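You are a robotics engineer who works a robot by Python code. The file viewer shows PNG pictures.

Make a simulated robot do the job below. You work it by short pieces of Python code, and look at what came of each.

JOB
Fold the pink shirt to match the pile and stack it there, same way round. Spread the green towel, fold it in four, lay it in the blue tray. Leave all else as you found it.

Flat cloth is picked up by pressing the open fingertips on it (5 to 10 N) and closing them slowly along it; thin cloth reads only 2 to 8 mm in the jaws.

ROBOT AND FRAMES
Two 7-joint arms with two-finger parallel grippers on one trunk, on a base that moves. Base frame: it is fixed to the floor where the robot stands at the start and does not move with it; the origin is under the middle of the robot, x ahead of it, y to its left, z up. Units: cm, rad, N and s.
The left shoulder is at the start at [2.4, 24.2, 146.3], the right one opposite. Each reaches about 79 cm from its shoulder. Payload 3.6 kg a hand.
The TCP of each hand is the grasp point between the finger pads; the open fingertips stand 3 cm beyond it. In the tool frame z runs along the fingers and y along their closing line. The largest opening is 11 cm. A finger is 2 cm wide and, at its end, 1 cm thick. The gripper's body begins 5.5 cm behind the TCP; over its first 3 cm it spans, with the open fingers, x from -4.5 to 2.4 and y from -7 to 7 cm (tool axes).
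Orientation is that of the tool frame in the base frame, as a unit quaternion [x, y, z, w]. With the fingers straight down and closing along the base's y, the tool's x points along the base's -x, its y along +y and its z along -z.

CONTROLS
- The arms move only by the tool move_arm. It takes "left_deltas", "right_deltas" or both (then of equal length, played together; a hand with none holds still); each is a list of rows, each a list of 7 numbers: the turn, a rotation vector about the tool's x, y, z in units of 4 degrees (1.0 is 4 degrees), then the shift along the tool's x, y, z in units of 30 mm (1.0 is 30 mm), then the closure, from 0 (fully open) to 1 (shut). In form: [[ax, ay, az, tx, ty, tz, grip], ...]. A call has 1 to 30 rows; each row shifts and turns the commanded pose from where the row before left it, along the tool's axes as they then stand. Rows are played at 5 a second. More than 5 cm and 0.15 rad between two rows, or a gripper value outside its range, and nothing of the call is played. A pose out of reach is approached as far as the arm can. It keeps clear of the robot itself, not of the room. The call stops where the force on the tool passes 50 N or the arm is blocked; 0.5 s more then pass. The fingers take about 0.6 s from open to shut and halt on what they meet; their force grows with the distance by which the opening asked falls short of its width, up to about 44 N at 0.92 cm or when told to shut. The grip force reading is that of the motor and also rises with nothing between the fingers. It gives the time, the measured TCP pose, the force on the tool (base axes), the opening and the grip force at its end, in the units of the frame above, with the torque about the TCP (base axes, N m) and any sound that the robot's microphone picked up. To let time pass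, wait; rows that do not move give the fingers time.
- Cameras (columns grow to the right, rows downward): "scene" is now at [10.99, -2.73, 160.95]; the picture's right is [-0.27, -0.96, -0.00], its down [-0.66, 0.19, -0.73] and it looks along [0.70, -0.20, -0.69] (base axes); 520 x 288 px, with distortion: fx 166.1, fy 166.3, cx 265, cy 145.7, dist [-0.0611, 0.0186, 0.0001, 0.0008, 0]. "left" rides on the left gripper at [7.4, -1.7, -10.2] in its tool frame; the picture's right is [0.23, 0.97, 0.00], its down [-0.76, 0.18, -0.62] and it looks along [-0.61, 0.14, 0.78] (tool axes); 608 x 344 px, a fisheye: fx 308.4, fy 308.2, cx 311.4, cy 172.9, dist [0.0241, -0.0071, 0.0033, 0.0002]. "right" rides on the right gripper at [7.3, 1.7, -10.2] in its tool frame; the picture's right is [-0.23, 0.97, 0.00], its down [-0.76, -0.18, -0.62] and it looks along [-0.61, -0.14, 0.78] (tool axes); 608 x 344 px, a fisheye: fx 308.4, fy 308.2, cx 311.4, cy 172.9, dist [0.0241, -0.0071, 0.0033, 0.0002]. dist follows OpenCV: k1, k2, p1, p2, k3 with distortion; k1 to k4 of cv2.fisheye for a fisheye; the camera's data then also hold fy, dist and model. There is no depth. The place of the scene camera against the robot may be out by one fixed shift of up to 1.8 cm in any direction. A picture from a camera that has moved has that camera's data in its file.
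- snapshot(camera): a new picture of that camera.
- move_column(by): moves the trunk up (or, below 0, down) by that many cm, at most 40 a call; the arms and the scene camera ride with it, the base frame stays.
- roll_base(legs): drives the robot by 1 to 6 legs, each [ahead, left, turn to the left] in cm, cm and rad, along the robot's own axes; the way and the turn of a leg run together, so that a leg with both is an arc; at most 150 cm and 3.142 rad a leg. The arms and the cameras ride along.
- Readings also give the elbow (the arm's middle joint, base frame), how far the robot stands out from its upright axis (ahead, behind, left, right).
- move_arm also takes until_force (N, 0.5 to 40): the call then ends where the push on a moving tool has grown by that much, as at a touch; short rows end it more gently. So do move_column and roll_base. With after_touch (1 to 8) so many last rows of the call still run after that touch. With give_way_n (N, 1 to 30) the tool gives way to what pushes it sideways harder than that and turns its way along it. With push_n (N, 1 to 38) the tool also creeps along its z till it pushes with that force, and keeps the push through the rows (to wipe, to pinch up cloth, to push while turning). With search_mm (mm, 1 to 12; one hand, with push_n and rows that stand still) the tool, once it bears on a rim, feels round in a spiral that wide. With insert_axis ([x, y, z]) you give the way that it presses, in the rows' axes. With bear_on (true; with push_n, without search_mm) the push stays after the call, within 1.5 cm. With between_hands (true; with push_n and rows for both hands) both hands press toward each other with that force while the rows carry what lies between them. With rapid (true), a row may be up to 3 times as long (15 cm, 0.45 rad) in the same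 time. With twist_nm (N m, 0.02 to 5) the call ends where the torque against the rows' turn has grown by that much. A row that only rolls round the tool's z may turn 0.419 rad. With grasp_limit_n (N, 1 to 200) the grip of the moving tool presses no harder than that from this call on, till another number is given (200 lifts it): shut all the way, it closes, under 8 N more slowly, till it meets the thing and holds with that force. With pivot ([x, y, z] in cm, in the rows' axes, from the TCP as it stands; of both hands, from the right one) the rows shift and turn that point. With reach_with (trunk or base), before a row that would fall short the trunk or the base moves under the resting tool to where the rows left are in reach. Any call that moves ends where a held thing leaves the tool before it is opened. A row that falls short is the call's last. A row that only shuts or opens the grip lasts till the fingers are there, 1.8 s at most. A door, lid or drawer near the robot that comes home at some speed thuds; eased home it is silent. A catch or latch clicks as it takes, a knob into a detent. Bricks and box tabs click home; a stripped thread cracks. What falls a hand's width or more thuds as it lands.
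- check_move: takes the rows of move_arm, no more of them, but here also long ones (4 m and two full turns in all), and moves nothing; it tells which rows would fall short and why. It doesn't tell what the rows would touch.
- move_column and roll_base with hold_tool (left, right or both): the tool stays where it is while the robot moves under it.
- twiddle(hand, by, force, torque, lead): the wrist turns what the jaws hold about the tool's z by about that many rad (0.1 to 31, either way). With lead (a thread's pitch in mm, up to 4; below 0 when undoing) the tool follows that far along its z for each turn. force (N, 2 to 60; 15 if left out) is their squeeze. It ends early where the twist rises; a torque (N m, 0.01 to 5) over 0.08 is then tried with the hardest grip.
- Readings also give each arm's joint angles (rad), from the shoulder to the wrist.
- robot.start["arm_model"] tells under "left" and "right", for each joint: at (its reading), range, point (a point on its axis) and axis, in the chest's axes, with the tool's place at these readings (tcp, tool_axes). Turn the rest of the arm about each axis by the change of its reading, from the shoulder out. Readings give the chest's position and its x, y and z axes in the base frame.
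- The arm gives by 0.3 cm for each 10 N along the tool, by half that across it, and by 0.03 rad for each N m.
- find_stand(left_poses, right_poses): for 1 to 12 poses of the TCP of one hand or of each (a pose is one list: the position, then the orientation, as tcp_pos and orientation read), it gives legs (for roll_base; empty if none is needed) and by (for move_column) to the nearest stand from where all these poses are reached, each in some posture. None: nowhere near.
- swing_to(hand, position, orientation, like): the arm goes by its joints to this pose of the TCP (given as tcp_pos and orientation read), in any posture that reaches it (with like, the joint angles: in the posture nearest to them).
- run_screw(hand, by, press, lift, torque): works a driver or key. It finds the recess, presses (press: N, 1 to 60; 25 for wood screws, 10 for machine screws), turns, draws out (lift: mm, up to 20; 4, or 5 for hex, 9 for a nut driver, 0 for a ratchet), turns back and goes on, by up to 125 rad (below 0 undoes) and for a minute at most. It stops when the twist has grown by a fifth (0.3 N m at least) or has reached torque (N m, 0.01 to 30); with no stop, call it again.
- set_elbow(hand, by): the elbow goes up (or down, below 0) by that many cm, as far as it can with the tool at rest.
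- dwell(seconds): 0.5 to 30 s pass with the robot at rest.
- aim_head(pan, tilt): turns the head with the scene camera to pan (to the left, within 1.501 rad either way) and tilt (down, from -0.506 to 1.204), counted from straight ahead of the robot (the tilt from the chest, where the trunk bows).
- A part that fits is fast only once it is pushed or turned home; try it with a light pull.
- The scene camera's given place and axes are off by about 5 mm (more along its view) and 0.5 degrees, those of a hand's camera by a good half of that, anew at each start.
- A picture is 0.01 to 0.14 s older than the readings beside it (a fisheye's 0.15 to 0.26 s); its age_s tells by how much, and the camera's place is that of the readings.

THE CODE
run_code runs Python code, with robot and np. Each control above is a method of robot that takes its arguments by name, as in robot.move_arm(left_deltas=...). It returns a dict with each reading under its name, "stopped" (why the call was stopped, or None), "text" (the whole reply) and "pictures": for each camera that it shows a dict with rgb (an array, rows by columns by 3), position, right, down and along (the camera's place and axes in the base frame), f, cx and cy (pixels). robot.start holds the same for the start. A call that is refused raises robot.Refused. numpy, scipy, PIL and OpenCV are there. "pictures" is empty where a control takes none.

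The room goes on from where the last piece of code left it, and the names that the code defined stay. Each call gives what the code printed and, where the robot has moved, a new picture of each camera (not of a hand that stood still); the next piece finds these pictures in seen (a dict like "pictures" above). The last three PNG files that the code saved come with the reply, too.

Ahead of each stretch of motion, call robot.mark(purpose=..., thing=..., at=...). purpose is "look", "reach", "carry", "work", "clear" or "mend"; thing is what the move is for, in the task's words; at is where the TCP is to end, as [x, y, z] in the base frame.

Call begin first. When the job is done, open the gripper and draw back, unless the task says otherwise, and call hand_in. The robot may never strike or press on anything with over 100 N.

Request:
begin()

```text
The code runs in /workdir/runs/start0.
t: 0.0
left_tcp_pos: [34.87, 1.41, 97.81]
left_orientation: [-0.003, 1.0, 0.003, -0.001]
left_wrist_force: [0.0, 0.0, 0.0]
left_wrist_torque: [0.0, 0.0, 0.0]
left_width: 11.0
left_grasp_force: 0.0
left_joint angles: [0.272, -0.08, -0.695, 1.415, 0.796, -2.056, 1.398]
left_elbow: [12.49, 19.8, 116.99]
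right_tcp_pos: [36.16, -30.93, 101.69]
right_orientation: [0.001, 1.0, -0.004, -0.002]
right_wrist_force: [0.0, 0.0, 0.0]
right_wrist_torque: [0.0, 0.0, 0.0]
right_width: 11.0
right_grasp_force: 0.1
right_joint angles: [0.639, 0.953, -1.171, 1.752, 1.431, -1.531, 1.229]
right_elbow: [15.18, -48.1, 130.58]
trunk travel left (down, up): [-57.6, 18.7]
robot x, y, heading: [-0.18, 0.05, -0.004]
stands out: [42.0, 27.0, 30.0, 56.0]
chest position: [0.4, -0.04, 146.29]
chest axes: [[0.9999, 0.0, -0.0105], [0.0, 1.0, 0.0002], [0.0105, -0.0002, 0.9999]]
head pan, tilt: [-0.278, 0.754]
at 0 s; pictures: scene, right, left
```

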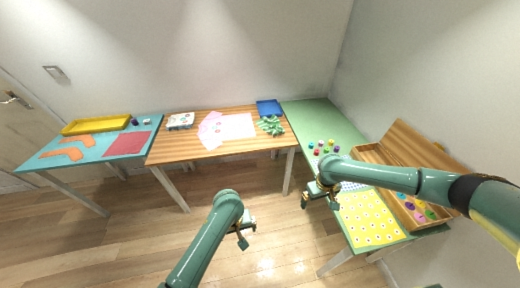

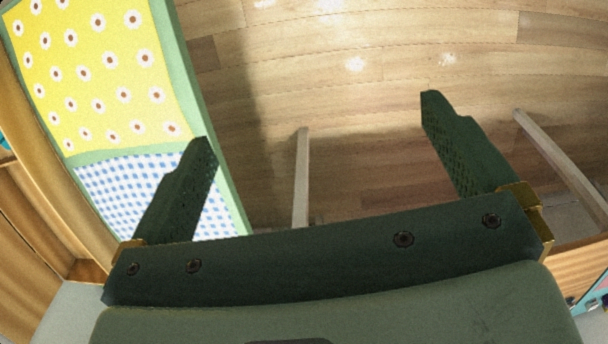

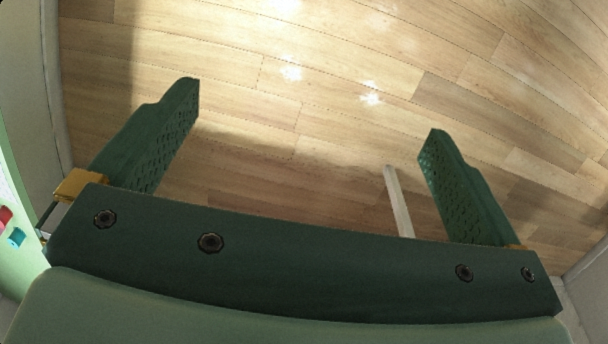

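```python
import cv2, json
from PIL import Image
s=robot.start
print(s.keys())
p=s['pictures']['scene']
print({k:v for k,v in p.items() if k!='rgb'})
print({k:v for k,v in s['pictures']['left'].items() if k!='rgb'})
print(s['arm_model'])
im=p['rgb']
Image.fromarray(im).resize((1560,864),Image.LANCZOS).save('a.png')
Image.fromarray(im[85:185,135:325]).resize((1520,800),Image.BICUBIC).save('b.png')
```

```text
dict_keys(['stopped', 'text', 't', 'left_tcp_pos', 'left_orientation', 'left_wrist_force', 'left_wrist_torque', 'left_width', 'left_grasp_force', 'left_joint angles', 'left_elbow', 'right_tcp_pos', 'right_orientation', 'right_wrist_force', 'right_wrist_torque', 'right_width', 'right_grasp_force', 'right_joint angles', 'right_elbow', 'trunk travel left (down, up)', 'robot x, y, heading', 'stands out', 'chest position', 'chest axes', 'head pan, tilt', 'pictures', 'arm_model'])
{'position': array([ 10.99,  -2.73, 160.95]), 'right': array([-2.746e-01, -9.616e-01, -1.000e-04]), 'down': array([-0.6587,  0.1881, -0.7285]), 'along': array([ 0.7005, -0.2   , -0.685 ]), 'f': 166.1, 'cx': 265.0, 'cy': 145.7, 'fy': 166.3, 'dist': array([-0.0611,  0.0186,  0.0001,  0.0008,  0.    ]), 'model': 'radial', 'age_s': 0.027}
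{'position': array([ 27.42,  -0.47, 108.05]), 'right': array([-0.2324,  0.9726,  0.0061]), 'down': array([0.7615, 0.178 , 0.6233]), 'along': array([ 0.6051,  0.1495, -0.782 ]), 'f': 308.4, 'cx': 311.4, 'cy': 172.9, 'fy': 308.2, 'dist': array([ 0.0241, -0.0071,  0.0033,  0.0002]), 'model': 'fisheye', 'age_s': 0.205}
{'left': {'at': [0.27192, -0.07976, -0.69534, 1.41529, 0.79639, -2.05513, 1.39888], 'range': [[-1.15192, 2.96706], [-0.40143, 2.56563], [-2.56563, 2.56563], [0.03491, 2.51327], [-2.86234, 2.86234], [-2.86234, 2.86234], [-3.00197, 3.00197]], 'point': [[1.95, 17.39, 0.02], [1.95, 24.2, 0.02], [4.46, 23.45, -8.97], [12.44, 19.84, -29.19], [19.87, 13.98, -31.11], [34.73, 1.38, -29.08], [34.78, 1.4, -34.58]], 'axis': [[0.0, -1.0, 0.0002], [0.9632, 0.0, 0.2689], [-0.2681, 0.0798, 0.9601], [-0.6335, -0.7654, -0.1133], [-0.7586, 0.6433, -0.1039], [-0.8573, -0.1542, 0.4911], [-0.0099, -0.0041, 0.9999]], 'slides': [False, False, False, False, False, False, False], 'tcp': [34.91, 1.46, -48.08], 'tool_axes': [[-0.9999, -0.0046, -0.0099], [-0.0046, 1.0, 0.0041], [0.0099, 0.0041, -0.9999]]}, 'right': {'at': [0.63844, 0.95347, -1.17094, 1.75231, 1.4303, -1.53135, 1.22871], 'range': [[-1.15192, 2.96706], [-0.40143, 2.56563], [-2.56563, 2.56563], [0.03491, 2.51327], [-2.86234, 2.86234], [-2.86234, 2.86234], [-3.00197, 3.00197]], 'point': [[1.95, -17.34, 0.03], [1.95, -24.15, 0.03], [5.19, -31.78, -4.32], [14.94, -48.03, -15.55], [22.65, -43.9, -19.67], [36.07, -30.75, -25.17], [36.11, -30.79, -30.67]], 'axis': [[0.0, -1.0, 0.0002], [-0.8029, -0.0001, -0.5962], [0.3451, -0.8155, -0.4646], [0.5503, -0.2252, 0.804], [0.6855, 0.6717, -0.2811], [0.8183, -0.2965, -0.4924], [0.0065, -0.0085, -0.9999]], 'slides': [False, False, False, False, False, False, False], 'tcp': [36.19, -30.91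, -44.17], 'tool_axes': [[-1.0, 0.0023, -0.0065], [0.0023, 1.0, -0.0085], [0.0065, -0.0085, -0.9999]]}}
at 0 s; pictures: a.png, b.png
```

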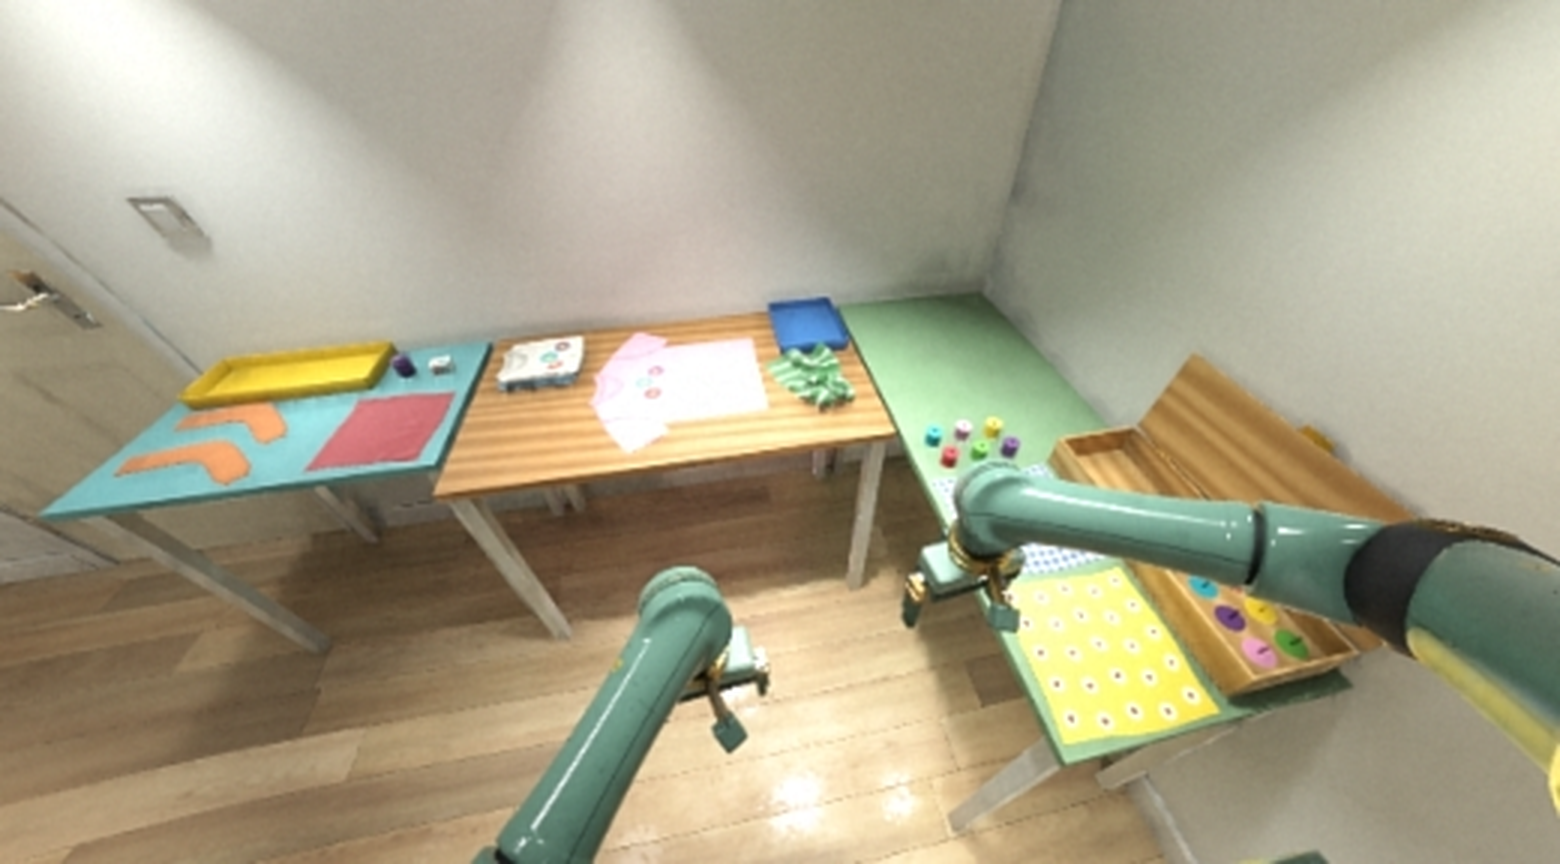

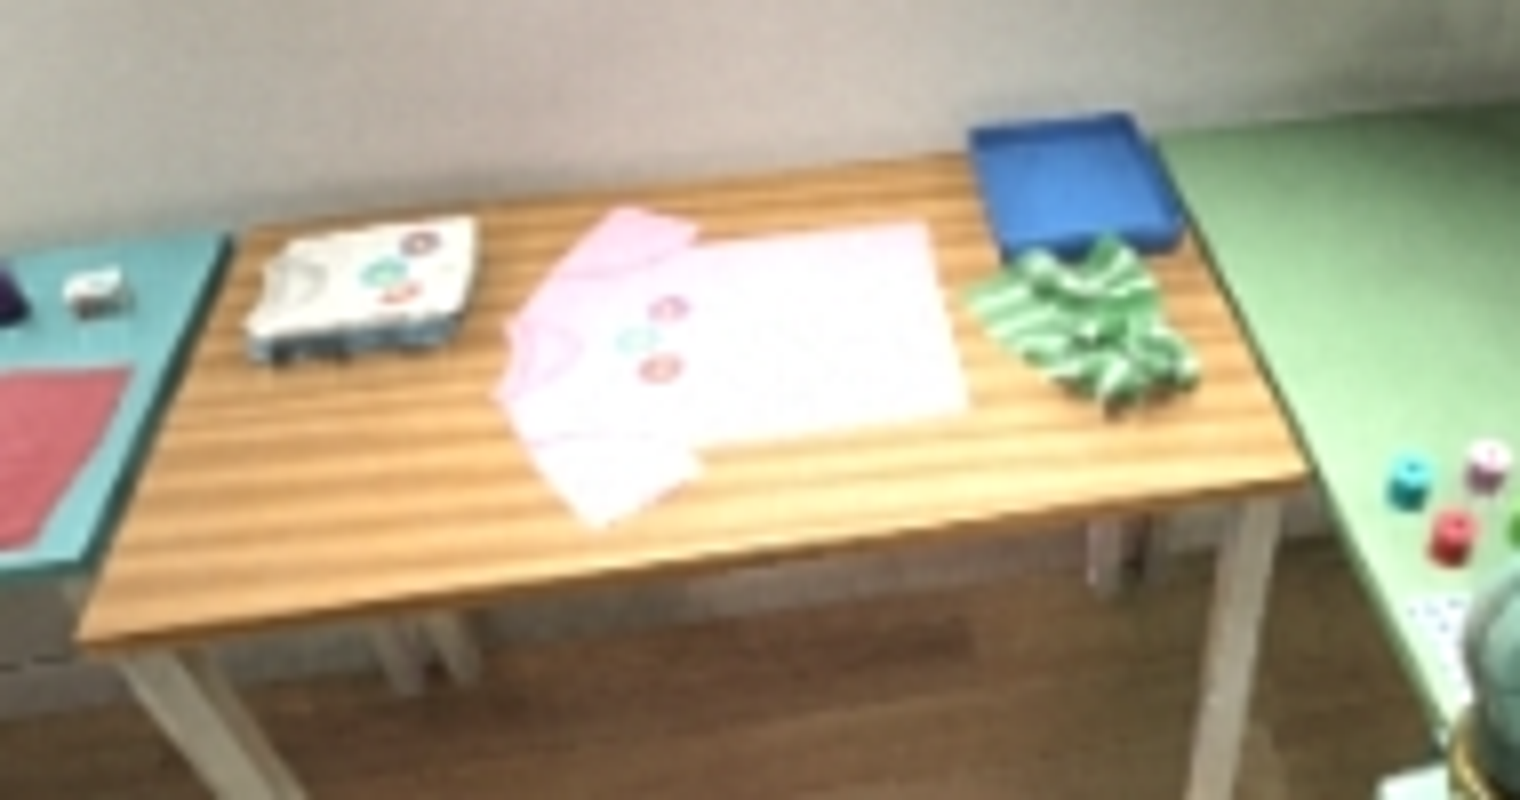

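```python
from scipy.spatial.transform import Rotation as Rot
def Kof(p): return np.array([[p['f'],0,p['cx']],[0,p['fy'],p['cy']],[0,0,1.]])
def Rof(p): return np.stack([p['right'],p['down'],p['along']],1)
def ray(p,uv):
    uv=np.array(uv,float).reshape(-1,1,2)
    if p['model']=='fisheye': n=cv2.fisheye.undistortPoints(uv,Kof(p),np.array(p['dist'],float))
    else: n=cv2.undistortPointsIter(uv,Kof(p),np.array(p['dist'],float),None,None,(3,100,1e-9))
    n=n.reshape(-1,2); d=np.c_[n,np.ones(len(n))]@Rof(p).T
    return d/np.linalg.norm(d,axis=1,keepdims=True)
def hit(p,uv,z):
    d=ray(p,uv); t=(z-p['position'][2])/d[:,2]
    return p['position']+d*t[:,None]
def proj(p,X):
    X=np.array(X,float).reshape(-1,3); c=(X-p['position'])@Rof(p)
    if p['model']=='fisheye':
        r=np.hypot(c[:,0],c[:,1]); th=np.arctan2(r,c[:,2]); k=p['dist']
        td=th*(1+k[0]*th**2+k[1]*th**4+k[2]*th**6+k[3]*th**8)
        return np.c_[p['f']*td*c[:,0]/np.maximum(r,1e-9)+p['cx'],p['fy']*td*c[:,1]/np.maximum(r,1e-9)+p['cy']]
    uv,_=cv2.projectPoints(c.reshape(-1,1,3),np.zeros(3),np.zeros(3),Kof(p),np.array(p['dist'],float))
    uv=uv.reshape(-1,2); uv[c[:,2]<=1]=-1e4
    return uv
def topview(p,z,xr,yr,s=10,grid=10,img=None):
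    # picture: up = +x, left=+y
    xs=np.arange(xr[1],xr[0],-1/s); ys=np.arange(yr[1],yr[0],-1/s)
    Y,X=np.meshgrid(ys,xs)
    uv=proj(p,np.c_[X.ravel(),Y.ravel(),np.full(X.size,z)]).astype(np.float32)
    o=cv2.remap(p['rgb'] if img is None else img,uv[:,0].reshape(X.shape),uv[:,1].reshape(X.shape),cv2.INTER_CUBIC)
    o=np.ascontiguousarray(o)
    if grid:
        g=o.copy()
        for x in np.arange(np.ceil(xr[0]/grid)*grid,xr[1],grid):
            r=int(round((xr[1]-x)*s)); cv2.line(g,(0,r),(o.shape[1],r),(0,0,0),1)
        for y in np.arange(np.ceil(yr[0]/grid)*grid,yr[1],grid):
            c=int(round((yr[1]-y)*s)); cv2.line(g,(c,0),(c,o.shape[0]),(0,0,0),1)
        o=cv2.addWeighted(o,.7,g,.3,0)
        for x in np.arange(np.ceil(xr[0]/grid)*grid,xr[1],grid):
            r=int(round((xr[1]-x)*s)); cv2.putText(o,'%g'%x,(2,r-2),0,.45,(255,0,0),1)
        for y in np.arange(np.ceil(yr[0]/grid)*grid,yr[1],grid):
            c=int(round((yr[1]-y)*s)); cv2.putText(o,'%g'%y,(c+2,12),0,.45,(255,0,0),1)
    return o
def save(a,n): Image.fromarray(a).save(n)
p0=p
print('feet',hit(p,[(563/3,638/3),(855/3,588/3),(958/3,830/3)],0))
for z in (70,75,80):
    print(z,hit(p,[(135+78/8,85+637/8),(135+1307/8,85+472/8),(135+240/8,85+228/8),(135+1150/8,85+140/8),(460/3,503/3),(872/3,445/3),(1063/3,760/3)],z).round(1))
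save(topview(p,75,(0,160),(-130,110),5),'a.png')
```

```text
feet [[102.52738543  52.10095265   0.        ]
 [ 93.85441753 -48.73604675   0.        ]
 [ 19.7471236  -49.50467675   0.        ]]
70 [[108.8  61.   70. ]
 [ 98.5 -55.8  70. ]
 [179.4  57.1  70. ]
 [167.1 -63.2  70. ]
 [103.9  54.2  70. ]
 [ 95.5 -47.9  70. ]
 [ 19.2 -49.9  70. ]]
75 [[103.4  57.5  75. ]
 [ 93.7 -52.9  75. ]
 [170.1  53.9  75. ]
 [158.5 -59.9  75. ]
 [ 98.8  51.   75. ]
 [ 90.9 -45.4  75. ]
 [ 18.8 -47.3  75. ]]
80 [[ 98.   54.   80. ]
 [ 88.9 -50.   80. ]
 [160.8  50.6  80. ]
 [149.9 -56.5  80. ]
 [ 93.7  47.9  80. ]
 [ 86.2 -42.9  80. ]
 [ 18.3 -44.7  80. ]]
at 0 s; pictures: a.png
```

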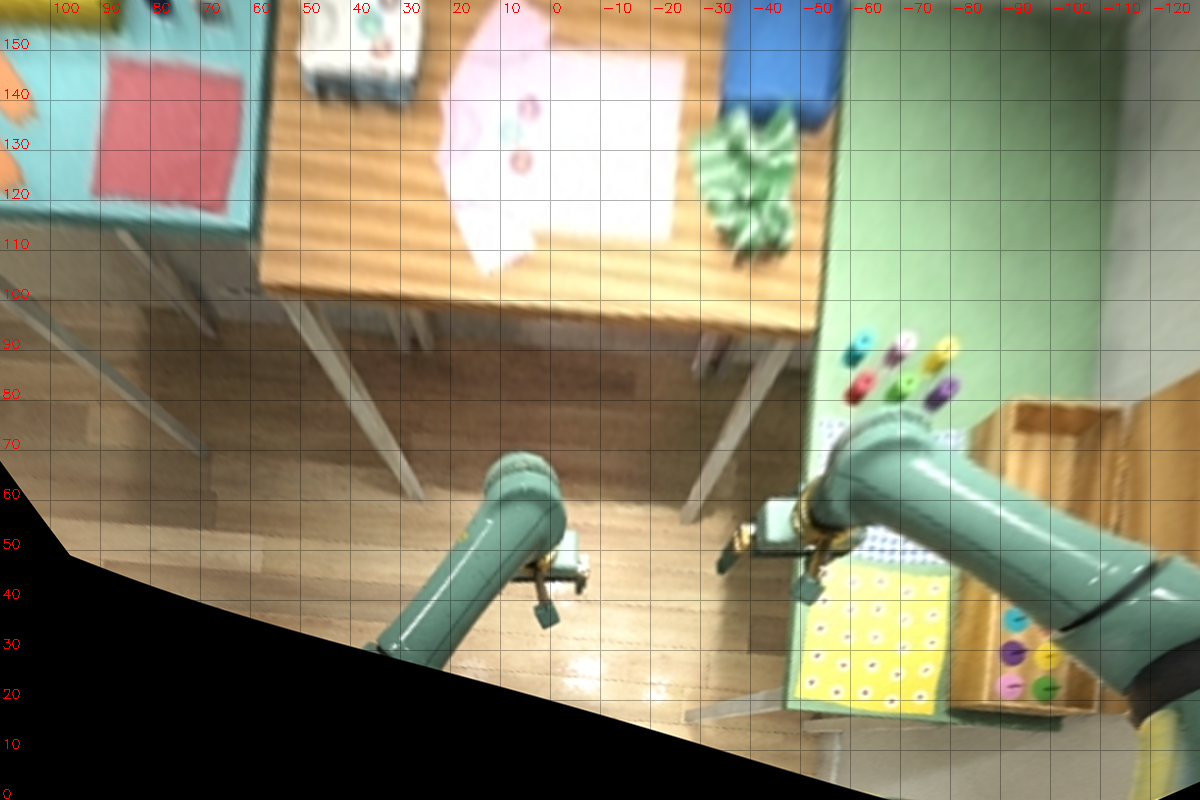

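```python
robot.mark(purpose="reach",thing="pink shirt",at=[93,0,98])
r=robot.roll_base(legs=[[57,5,-0.08]])
print(r['text'])
r=robot.aim_head(pan=0.0,tilt=0.9)
print(r['text'])
p1=robot.snapshot(camera='scene')['pictures']['scene']
print({k:v for k,v in p1.items() if k!='rgb'})
save(cv2.resize(p1['rgb'],None,fx=3,fy=3,interpolation=cv2.INTER_CUBIC),'a.png')
```

```text
t: 7.2
left_tcp_pos: [91.14, 1.41, 97.83]
left_orientation: [0.037, 0.999, 0.002, -0.001]
left_wrist_force: [0.0, -0.2, -0.1]
left_wrist_torque: [0.04, -0.01, 0.0]
left_width: 11.0
left_grasp_force: 0.1
left_joint angles: [0.295, -0.054, -0.737, 1.417, 0.84, -2.051, 1.435]
left_elbow: [71.0, 22.2, 117.12]
right_tcp_pos: [89.88, -30.94, 101.69]
right_orientation: [0.041, 0.999, -0.004, -0.003]
right_wrist_force: [0.2, 0.1, -0.4]
right_wrist_torque: [0.0, 0.02, -0.01]
right_width: 11.0
right_grasp_force: 0.0
right_joint angles: [0.639, 0.955, -1.171, 1.754, 1.431, -1.532, 1.23]
right_elbow: [67.59, -46.4, 130.61]
trunk travel left (down, up): [-57.6, 18.7]
robot x, y, heading: [56.18, 2.99, -0.081]
stands out: [42.0, 31.0, 30.0, 56.0]
chest position: [56.72, 2.71, 146.26]
chest axes: [[0.9968, -0.0794, -0.0109], [0.0794, 0.9968, 0.0001], [0.0108, -0.001, 0.9999]]
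head pan, tilt: [-0.278, 0.754]
t: 8.4
left_tcp_pos: [91.12, 1.4, 97.84]
left_orientation: [0.037, 0.999, 0.003, -0.001]
left_wrist_force: [-0.2, -0.2, -0.3]
left_wrist_torque: [0.03, -0.02, 0.0]
left_width: 11.0
left_grasp_force: 0.0
left_joint angles: [0.295, -0.054, -0.737, 1.417, 0.84, -2.051, 1.435]
left_elbow: [71.0, 22.2, 117.12]
right_tcp_pos: [89.85, -30.95, 101.7]
right_orientation: [0.041, 0.999, -0.004, -0.003]
right_wrist_force: [0.2, 0.1, -0.2]
right_wrist_torque: [-0.01, 0.02, -0.01]
right_width: 11.0
right_grasp_force: 0.0
right_joint angles: [0.639, 0.955, -1.171, 1.754, 1.431, -1.532, 1.23]
right_elbow: [67.59, -46.4, 130.61]
trunk travel left (down, up): [-57.6, 18.7]
robot x, y, heading: [56.18, 2.99, -0.081]
stands out: [42.0, 31.0, 30.0, 56.0]
chest position: [56.68, 2.71, 146.26]
chest axes: [[0.9968, -0.0794, -0.0105], [0.0794, 0.9968, 0.0002], [0.0105, -0.001, 0.9999]]
head pan, tilt: [-0.002, 0.901]
{'position': array([ 66.64,   1.89, 159.54]), 'right': array([-8.090e-02, -9.967e-01, -2.000e-04]), 'down': array([-0.7817,  0.0636, -0.6204]), 'along': array([ 0.6184, -0.0501, -0.7843]), 'f': 166.1, 'cx': 265.0, 'cy': 145.7, 'fy': 166.3, 'dist': array([-0.0611,  0.0186,  0.0001,  0.0008,  0.    ]), 'model': 'radial', 'age_s': 0.041}
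at 8 s; pictures: scene, right, left, a.png
```

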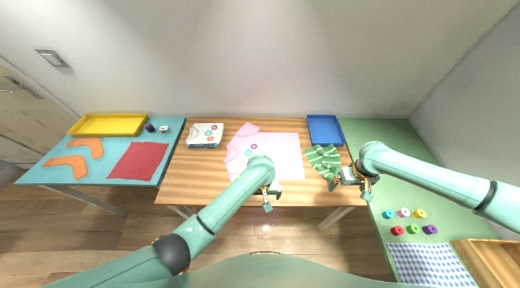

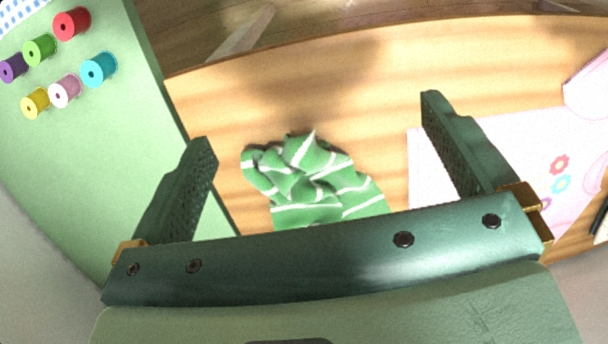

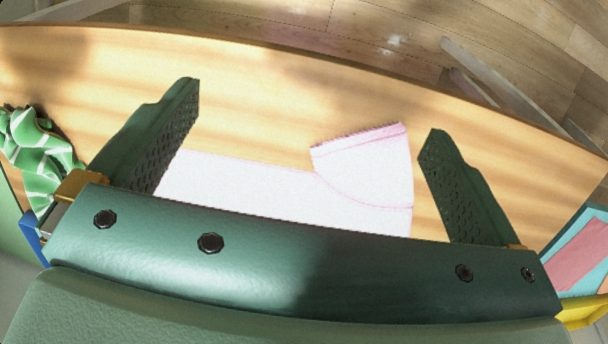

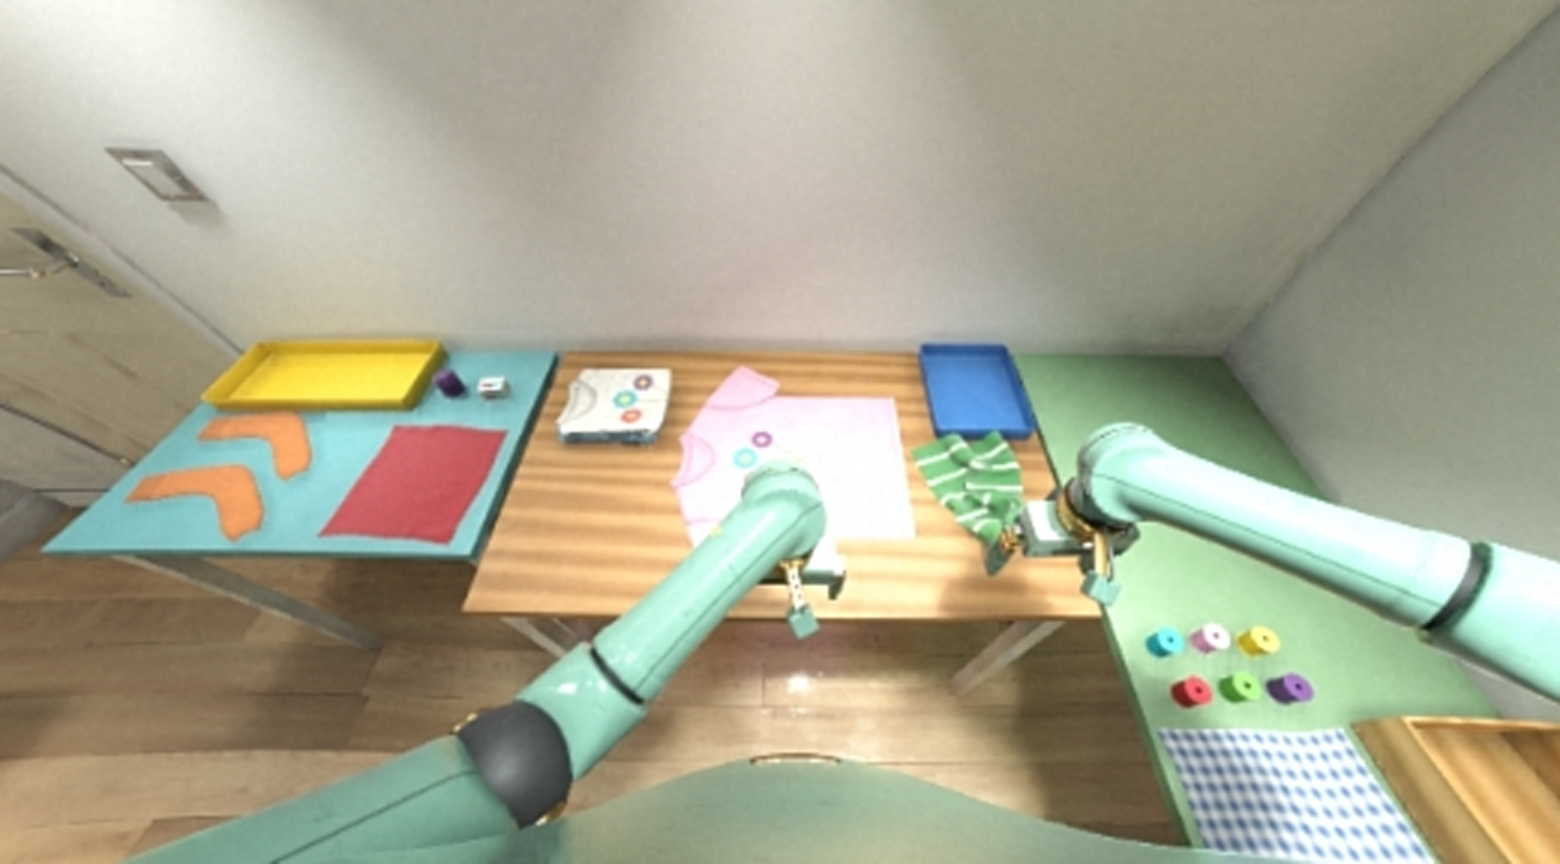

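```python
def snap(cam,n=1):
    ps=[robot.snapshot(camera=cam)['pictures'][cam] for i in range(n)]
    p=dict(ps[-1]); p['rgb']=np.mean([q['rgb'].astype(float) for q in ps],0).round().astype(np.uint8); return p
def tri(obs):
    A=np.zeros((3,3));b=np.zeros(3);L=[]
    for p,uv in obs:
        d=ray(p,[uv])[0];M=np.eye(3)-np.outer(d,d);A+=M;b+=M@p['position'];L.append((M,p['position']))
    X=np.linalg.solve(A,b);return X.round(2),[round(float(np.linalg.norm(M@(X-o))),2) for M,o in L]
p1=snap('scene',6);pl=snap('left',3);pr=snap('right',3)
f0=lambda u,v:(135+(u+.5)/8-.5,85+(v+.5)/8-.5)
f1=lambda u,v:((u+.5)/3-.5,(v+.5)/3-.5)
print(tri([(p0,f0(968,408)),(p1,f1(914,537)),(pr,(408,129))]))
print(tri([(p0,f0(597,528)),(pl,(404,122))]))
print(tri([(p0,f0(660,369)),(pr,(559,165))]))
print(tri([(p0,f0(636,342)),(p1,f1(745,458)),(pr,(561,184))]))
print(tri([(p0,f0(78,637)),(p1,f1(464,609))]))
print(tri([(p0,f0(420,243)),(p1,f1(643,382))]))
save(cv2.resize(p1['rgb'][105:215,145:375],None,fx=7,fy=7,interpolation=cv2.INTER_CUBIC),'a.png')
save(topview(p1,75,(85,180),(-70,70),10),'b.png')
```

```text
(array([105.11, -22.52,  80.09]), [0.89, 0.5, 1.25])
(array([96.01, 11.42, 83.08]), [0.35, 0.35])
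(array([121.35,   5.24,  77.99]), [1.37, 1.37])
(array([127.  ,   7.41,  77.65]), [1.42, 0.07, 1.35])
(array([98.04, 53.98, 80.38]), [0.14, 0.14])
(array([142.65,  27.99,  85.41]), [0.04, 0.04])
at 8 s; pictures: a.png, b.png
```

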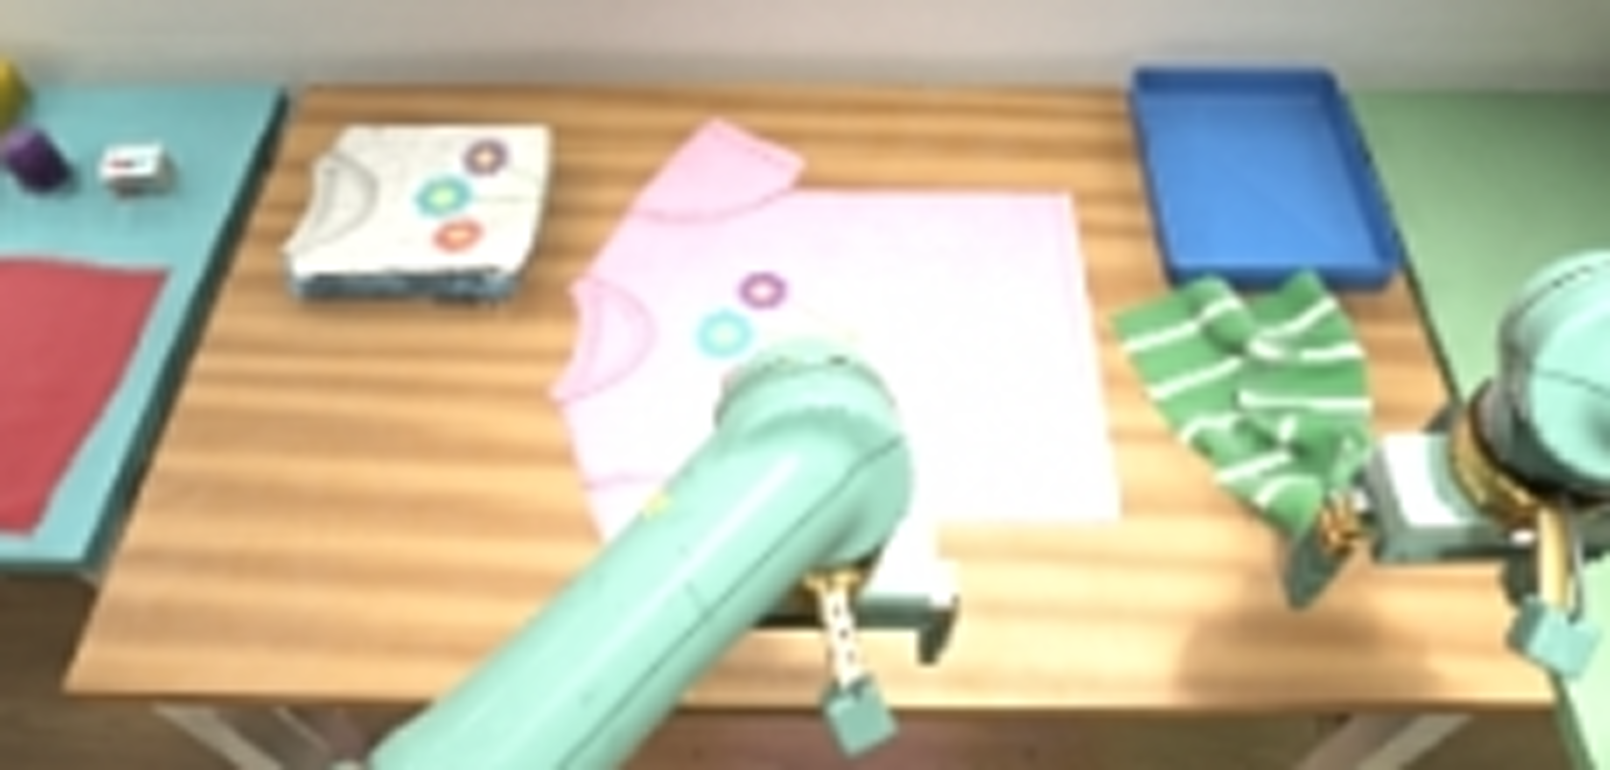

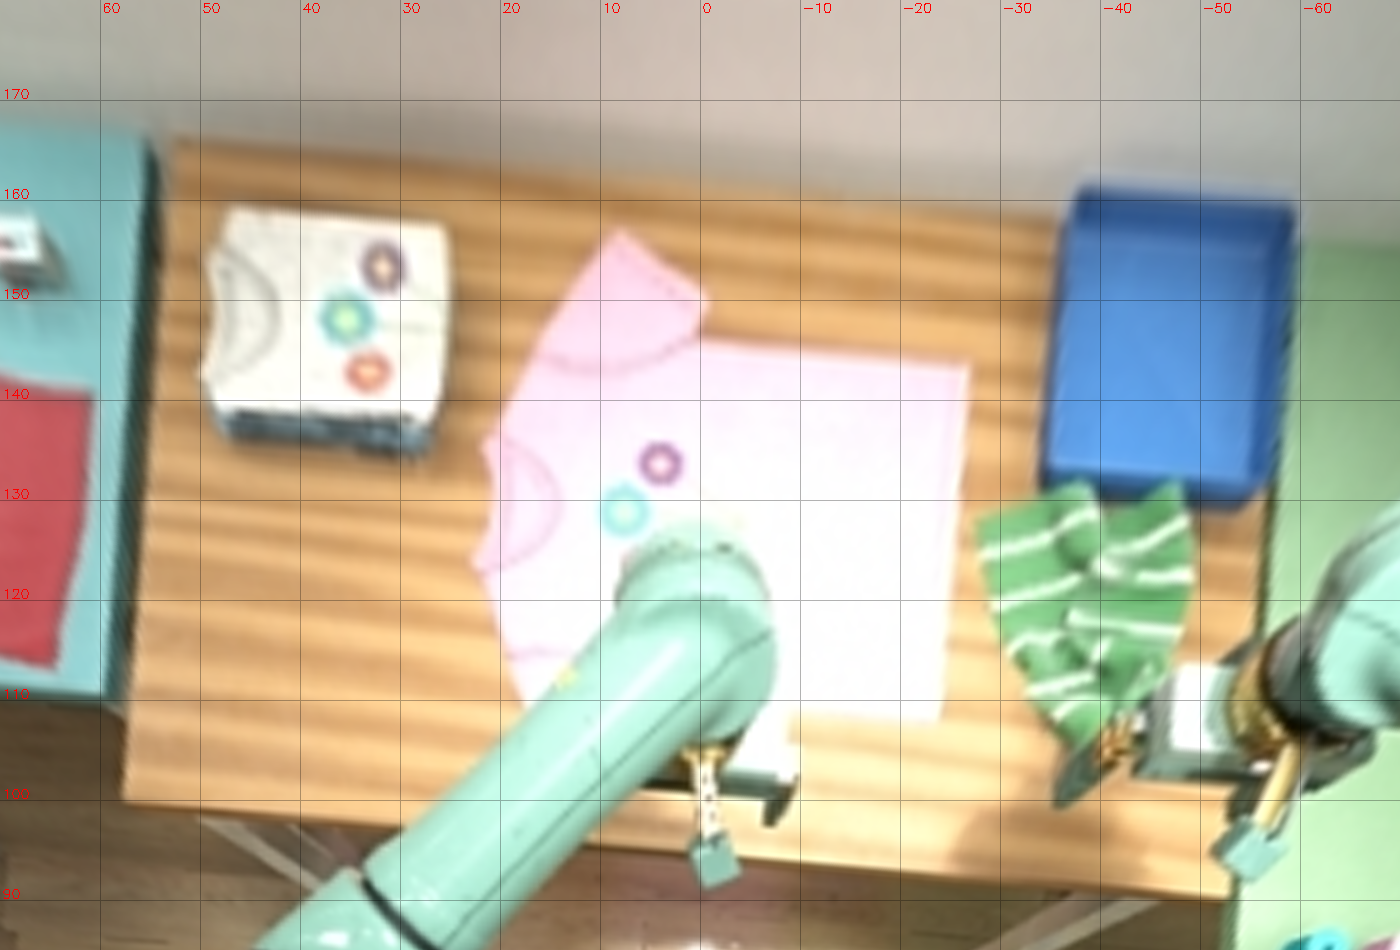

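```python
f7=lambda u,v:(145+(u+.5)/7-.5,105+(v+.5)/7-.5)
print(tri([(p1,f7(1120,517)),(pr,(408,129))]))
print(tri([(p1,f7(724,333)),(pr,(561,184))]))
print(tri([(pl,(404,122)),(pr,(606,50))]))
print(tri([(pl,(310,147)),(pr,(563,85))]))
print(tri([(pl,(315,172)),(pr,(565,106))]))
ims=[]
for z in (80,):
    a=topview(pl,z,(85,135),(-60,40),8);b=topview(pr,z,(85,135),(-60,40),8);c=topview(p1,z,(85,135),(-60,40),8)
save(np.vstack([a,b,c]),'a.png')
def qof(yaw=0,pitch=0,roll=0):
    # yaw about z from table frame; pitch>0: fingers point forward (+u); roll>0: fingers point left(+v)
    R0=np.array([[-1,0,0],[0,1,0],[0,0,-1.]])
    return Rot.from_euler('z',TH)*Rot.from_euler('y',-pitch,degrees=True)*Rot.from_euler('x',roll,degrees=True)*Rot.from_euler('z',yaw,degrees=True)*Rot.from_matrix(R0)
TH=-0.082
for L,R in [([[133,16,83]],[[130,-23,83]]),([[114,18,83]],[[111,-21,83]]),([[150,26,88]],[[132,26,88]]),([[150,-36,84]],[[148,-50,84]])]:
    for yaw in (0,90):
        print(L,R,yaw,robot.find_stand(left_poses=[l+list(qof(-yaw).as_quat()) for l in L],right_poses=[l+list(qof(yaw).as_quat()) for l in R])['text'])
```

```text
(array([106.24, -22.86,  77.38]), [0.61, 0.61])
(array([127.55,   7.71,  76.12]), [0.55, 0.55])
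(array([101.01,  15.29,  73.67]), [0.53, 0.53])
(array([104.87,   3.45,  76.07]), [0.16, 0.16])
(array([108.98,   4.76,  75.73]), [0.16, 0.16])
[[133, 16, 83]] [[130, -23, 83]] 0 legs: [[22.5, 0.0, 0.0]]
by: -30.0
[[133, 16, 83]] [[130, -23, 83]] 90 legs: [[22.5, 0.0, 0.0]]
by: -30.0
[[114, 18, 83]] [[111, -21, 83]] 0 legs: []
by: -40.0
[[114, 18, 83]] [[111, -21, 83]] 90 legs: []
by: -40.0
[[150, 26, 88]] [[132, 26, 88]] 0 legs: [[30.0, 22.5, 0.0]]
by: -30.0
[[150, 26, 88]] [[132, 26, 88]] 90 legs: [[30.0, 22.5, 0.0]]
by: -30.0
[[150, -36, 84]] [[148, -50, 84]] 0 legs: None
by: None
[[150, -36, 84]] [[148, -50, 84]] 90 legs: None
by: None
at 8 s; pictures: scene, a.png
```

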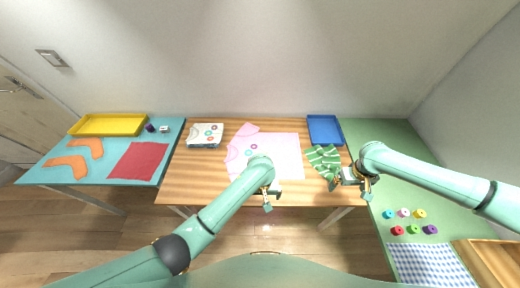

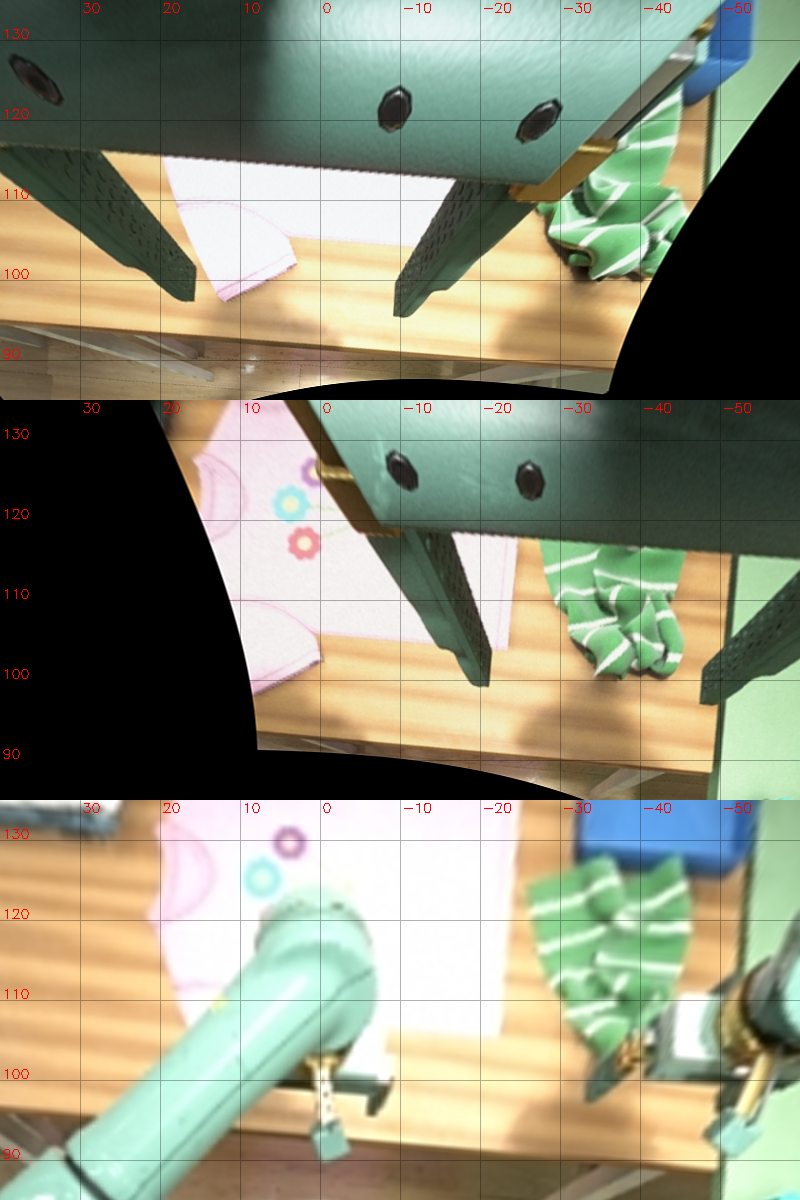

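```python
ZT=76.0
for pitch in (0,30,60):
  for z in (79,85):
    out=[]
    for x in (105,110,115,120,125,130,135,140):
        t=robot.find_stand(left_poses=[[x,22,z]+list(qof(0,pitch).as_quat())])
        out.append((x,t['legs'],t['by']))
    print(pitch,z,out)
for z in (60,40,20):
    out=[]
    for x in (105,110,115,120,125,130,135,140):
        t=robot.find_stand(left_poses=[[x,22,z]+list(qof(0,0).as_quat())])
        out.append((x,t['legs'],t['by']))
    print(z,out)
a=topview(pl,ZT,(85,135),(-60,40),8);b=topview(pr,ZT,(85,135),(-60,40),8);c=topview(p1,ZT,(85,135),(-60,40),8)
save(np.vstack([a,b,c]),'a.png')
```

```text
0 79 [(105, [], -30.0), (110, [], -30.0), (115, [], -40.0), (120, [], -50.0), (125, [[7.5, 0.0, 0.0]], -40.0), (130, [[7.5, 0.0, 0.0]], -50.0), (135, [[7.5, 0.0, 0.0], [0.0, 0.0, -0.262]], -50.0), (140, [[30.0, 0.0, 0.0]], -30.0)]
0 85 [(105, [], -20.0), (110, [], -30.0), (115, [], -40.0), (120, [[7.5, 0.0, 0.0]], -30.0), (125, [[7.5, 0.0, 0.0]], -40.0), (130, [[15.0, 0.0, 0.0]], -40.0), (135, [[22.5, 0.0, 0.0]], -30.0), (140, [[30.0, 0.0, 0.0]], -30.0)]
30 79 [(105, [], -20.0), (110, [], -20.0), (115, [], -30.0), (120, [], -40.0), (125, [], -40.0), (130, [], -50.0), (135, [[7.5, 0.0, 0.0]], -50.0), (140, [[7.5, 0.0, 0.0]], -50.0)]
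30 85 [(105, [], -20.0), (110, [], -20.0), (115, [], -30.0), (120, [], -30.0), (125, [], -40.0), (130, [], -50.0), (135, [[7.5, 0.0, 0.0]], -40.0), (140, [[15.0, 0.0, 0.0]], -40.0)]
60 79 [(105, [], -20.0), (110, [], -20.0), (115, [], -30.0), (120, [], -30.0), (125, [], -40.0), (130, [], -40.0), (135, [], -50.0), (140, [[7.5, 0.0, 0.0]], -50.0)]
60 85 [(105, [], -20.0), (110, [], -20.0), (115, [], -20.0), (120, [], -30.0), (125, [], -30.0), (130, [], -40.0), (135, [], -50.0), (140, [[7.5, 0.0, 0.0]], -40.0)]
60 [(105, [], -40.0), (110, [], -40.0), (115, [], -50.0), (120, [], -50.0), (125, [[7.5, 0.0, 0.0]], -50.0), (130, [[7.5, 0.0, 0.0], [0.0, 0.0, -0.262]], -50.0), (135, [[7.5, 0.0, 0.0], [0.0, 0.0, -0.524]], -50.0), (140, [[7.5, 7.5, 0.0], [0.0, 0.0, -0.524]], -50.0)]
40 [(105, [], -50.0), (110, [[7.5, 0.0, 0.0]], -50.0), (115, [[7.5, 0.0, 0.0]], -50.0), (120, [[7.5, 0.0, 0.0], [0.0, 0.0, -0.262]], -50.0), (125, [[7.5, 7.5, 0.0], [0.0, 0.0, -0.524]], -50.0), (130, [[7.5, 7.5, 0.0], [0.0, 0.0, -0.524]], -50.0), (135, [[7.5, 7.5, 0.0], [0.0, 0.0, -0.524]], -50.0), (140, [[15.0, 37.5, 0.0], [0.0, 0.0, -1.571]], -50.0)]
20 [(105, [[15.0, 37.5, 0.0], [0.0, 0.0, -1.571]], -50.0), (110, None, None), (115, None, None), (120, None, None), (125, None, None), (130, None, None), (135, None, None), (140, None, None)]
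at 8 s; pictures: scene, a.png
```

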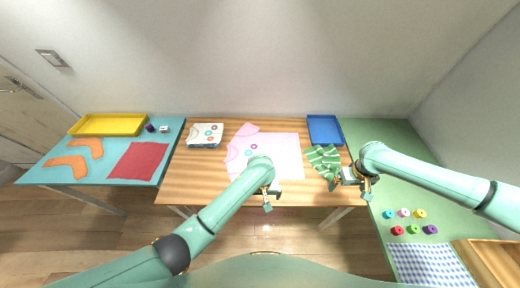

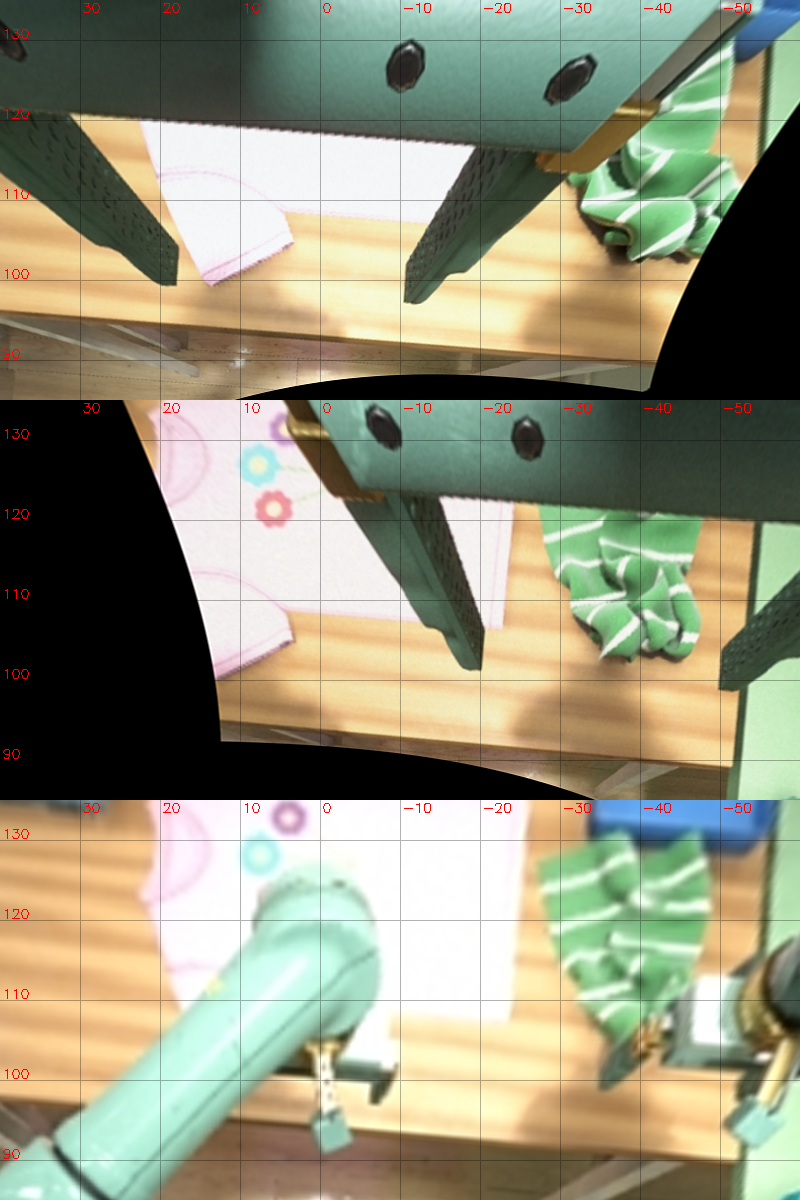

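```python
from scipy.interpolate import PchipInterpolator
from scipy.spatial.transform import Slerp
import time
RZ=Rot.from_euler('z',TH)
def W(u,v,z): return RZ.apply([u,v,z])
def U(X): return RZ.inv().apply(np.array(X,float))
S={'last':r}
def upd(r):
    if 'left_tcp_pos' in r: S['last']=r
    return r
G={'left':0.,'right':0.}
def pose(h):
    r=S['last']; return np.array(r[h+'_tcp_pos'],float),Rot.from_quat(r[h+'_orientation'])
def gw(w): return float(np.clip(1-w/11.,0,1))
def sample(h,wps,ts,tk,start=None):
    p,R=pose(h) if start is None else start
    P=[p]+[np.array(w[0],float) for w in wps];Rs=[R];gs=[G[h]]
    for w in wps:
        Rs.append(Rs[-1] if len(w)<2 or w[1] is None else w[1]); gs.append(gs[-1] if len(w)<3 or w[2] is None else w[2])
    pp=PchipInterpolator(tk,np.array(P))(ts); rr=Slerp(tk,Rot.concatenate(Rs))(ts); gg=np.interp(ts,tk,gs)
    return [(pp[i],rr[i],float(gg[i])) for i in range(len(ts))]
def torows(h,sm,start=None):
    p,R=pose(h) if start is None else start; rows=[]
    for q,Q,g in sm:
        rows.append(list((R.inv()*Q).as_rotvec()/np.radians(4))+list(R.inv().apply(q-p)/3)+[g]); p,R=q,Q
    return [[float(x) for x in r] for r in rows]
def plan(L=None,R=None,v=3.0,w=0.11,n=None,ease=True):
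    hs={k:x for k,x in (('left',L),('right',R)) if x is not None}
    m=len(next(iter(hs.values())));dur=np.full(m,1e-3)
    for h,wps in hs.items():
        p,Q=pose(h)
        for i,x in enumerate(wps):
            Q2=Q if len(x)<2 or x[1] is None else x[1]
            dur[i]=max(dur[i],np.linalg.norm(np.array(x[0])-p)/v,(Q.inv()*Q2).magnitude()/w);p,Q=np.array(x[0]),Q2
    tk=np.r_[0,np.cumsum(dur)]
    N=n or int(np.ceil(tk[-1]))+(2 if ease else 0); N=max(N,1)
    sp=np.ones(N)
    if ease and N>=5: sp[[0,-1]]=.35; sp[[1,-2]]=.75
    ts=np.minimum(np.cumsum(sp)/sp.sum()*tk[-1],tk[-1])
    sms={h:sample(h,wps,ts,tk) for h,wps in hs.items()}
    return {h+'_deltas':torows(h,sm) for h,sm in sms.items()},sms
def brief(r):
    o='t %.1f stop %s'%(r['t'],r['stopped'])
    for h in ('left','right'):
        o+='\n %s uvz %s F %s w %.2f g %.1f elbow %s q %s'%(h,U(r[h+'_tcp_pos']).round(2),U(r[h+'_wrist_force']).round(1),r[h+'_width'],r[h+'_grasp_force'],U(r[h+'_elbow']).round(0),np.round(r[h+'_joint angles'],2))
    o+='\n base %s chest %s out %s'%(r['robot x, y, heading'],U(r['chest position']).round(1),r['stands out'])
    ex=[l for l in r['text'].split('\n') if not l.startswith(('t:','left_','right_','trunk travel','robot x','stands out','chest ','head pan'))]
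    if ex: o+='\n '+' | '.join(ex)
    print(o)
def go(L=None,R=None,v=3.0,w=0.11,n=None,ease=True,quiet=False,**kw):
    d,sms=plan(L,R,v,w,n,ease);N=len(next(iter(d.values())))
    for i in range(0,N,30):
        r=upd(robot.move_arm(**{k:x[i:i+30] for k,x in d.items()},**kw))
        if r['stopped']: break
    for h in sms: G[h]=sms[h][-1][2]
    if not quiet:
        brief(r)
        for h in sms:
            p,Q=pose(h);print('  err',h,U(p-sms[h][-1][0]).round(2),round(np.degrees((Q.inv()*sms[h][-1][1]).magnitude()),1))
    return r
def chk(L=None,R=None,v=12,w=0.4,n=None):
    d,_=plan(L,R,v,w,n,False); t=robot.check_move(**d)['text']; print(t); return t
def tv(p,z,ur,vr,s=10,grid=5):
    q=dict(p)
    for k in ('position','right','down','along'): q[k]=U(p[k])
    return topview(q,z,ur,vr,s,grid)
def hitU(p,uv,z): return U(hit(p,uv,z))
robot.mark(purpose="reach",thing="pink shirt",at=[91,1.4,97.8])
r=upd(robot.move_column(by=-30,hold_tool='both'));brief(r);print(r['chest axes'],r['trunk travel left (down, up)'])
```

```text
t 9.5 stop None
 left uvz [90.71  8.82 97.86] F [ 0.  -0.1  0.1] w 11.00 g 0.1 elbow [ 68.  27. 113.] q [ 0.27 -0.09 -0.68  1.54  0.9  -2.26  1.51]
 right uvz [ 92.1  -23.53 101.72] F [ 0.1  0.  -0.2] w 11.00 g 0.1 elbow [ 71. -42. 129.] q [ 0.69  1.01 -1.16  1.86  1.51 -1.62  1.3 ]
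 base [56.18, 2.99, -0.081] chest [ 56.5   7.3 142.7] out [42.0, 31.0, 30.0, 57.0]
 left hand out of reach, approached as far as the arm can: row 1
[[0.9967, -0.0794, -0.0172], [0.0794, 0.9968, 0.0003], [0.0171, -0.0016, 0.9999]] [-54.1, 22.2]
at 10 s; pictures: scene
```

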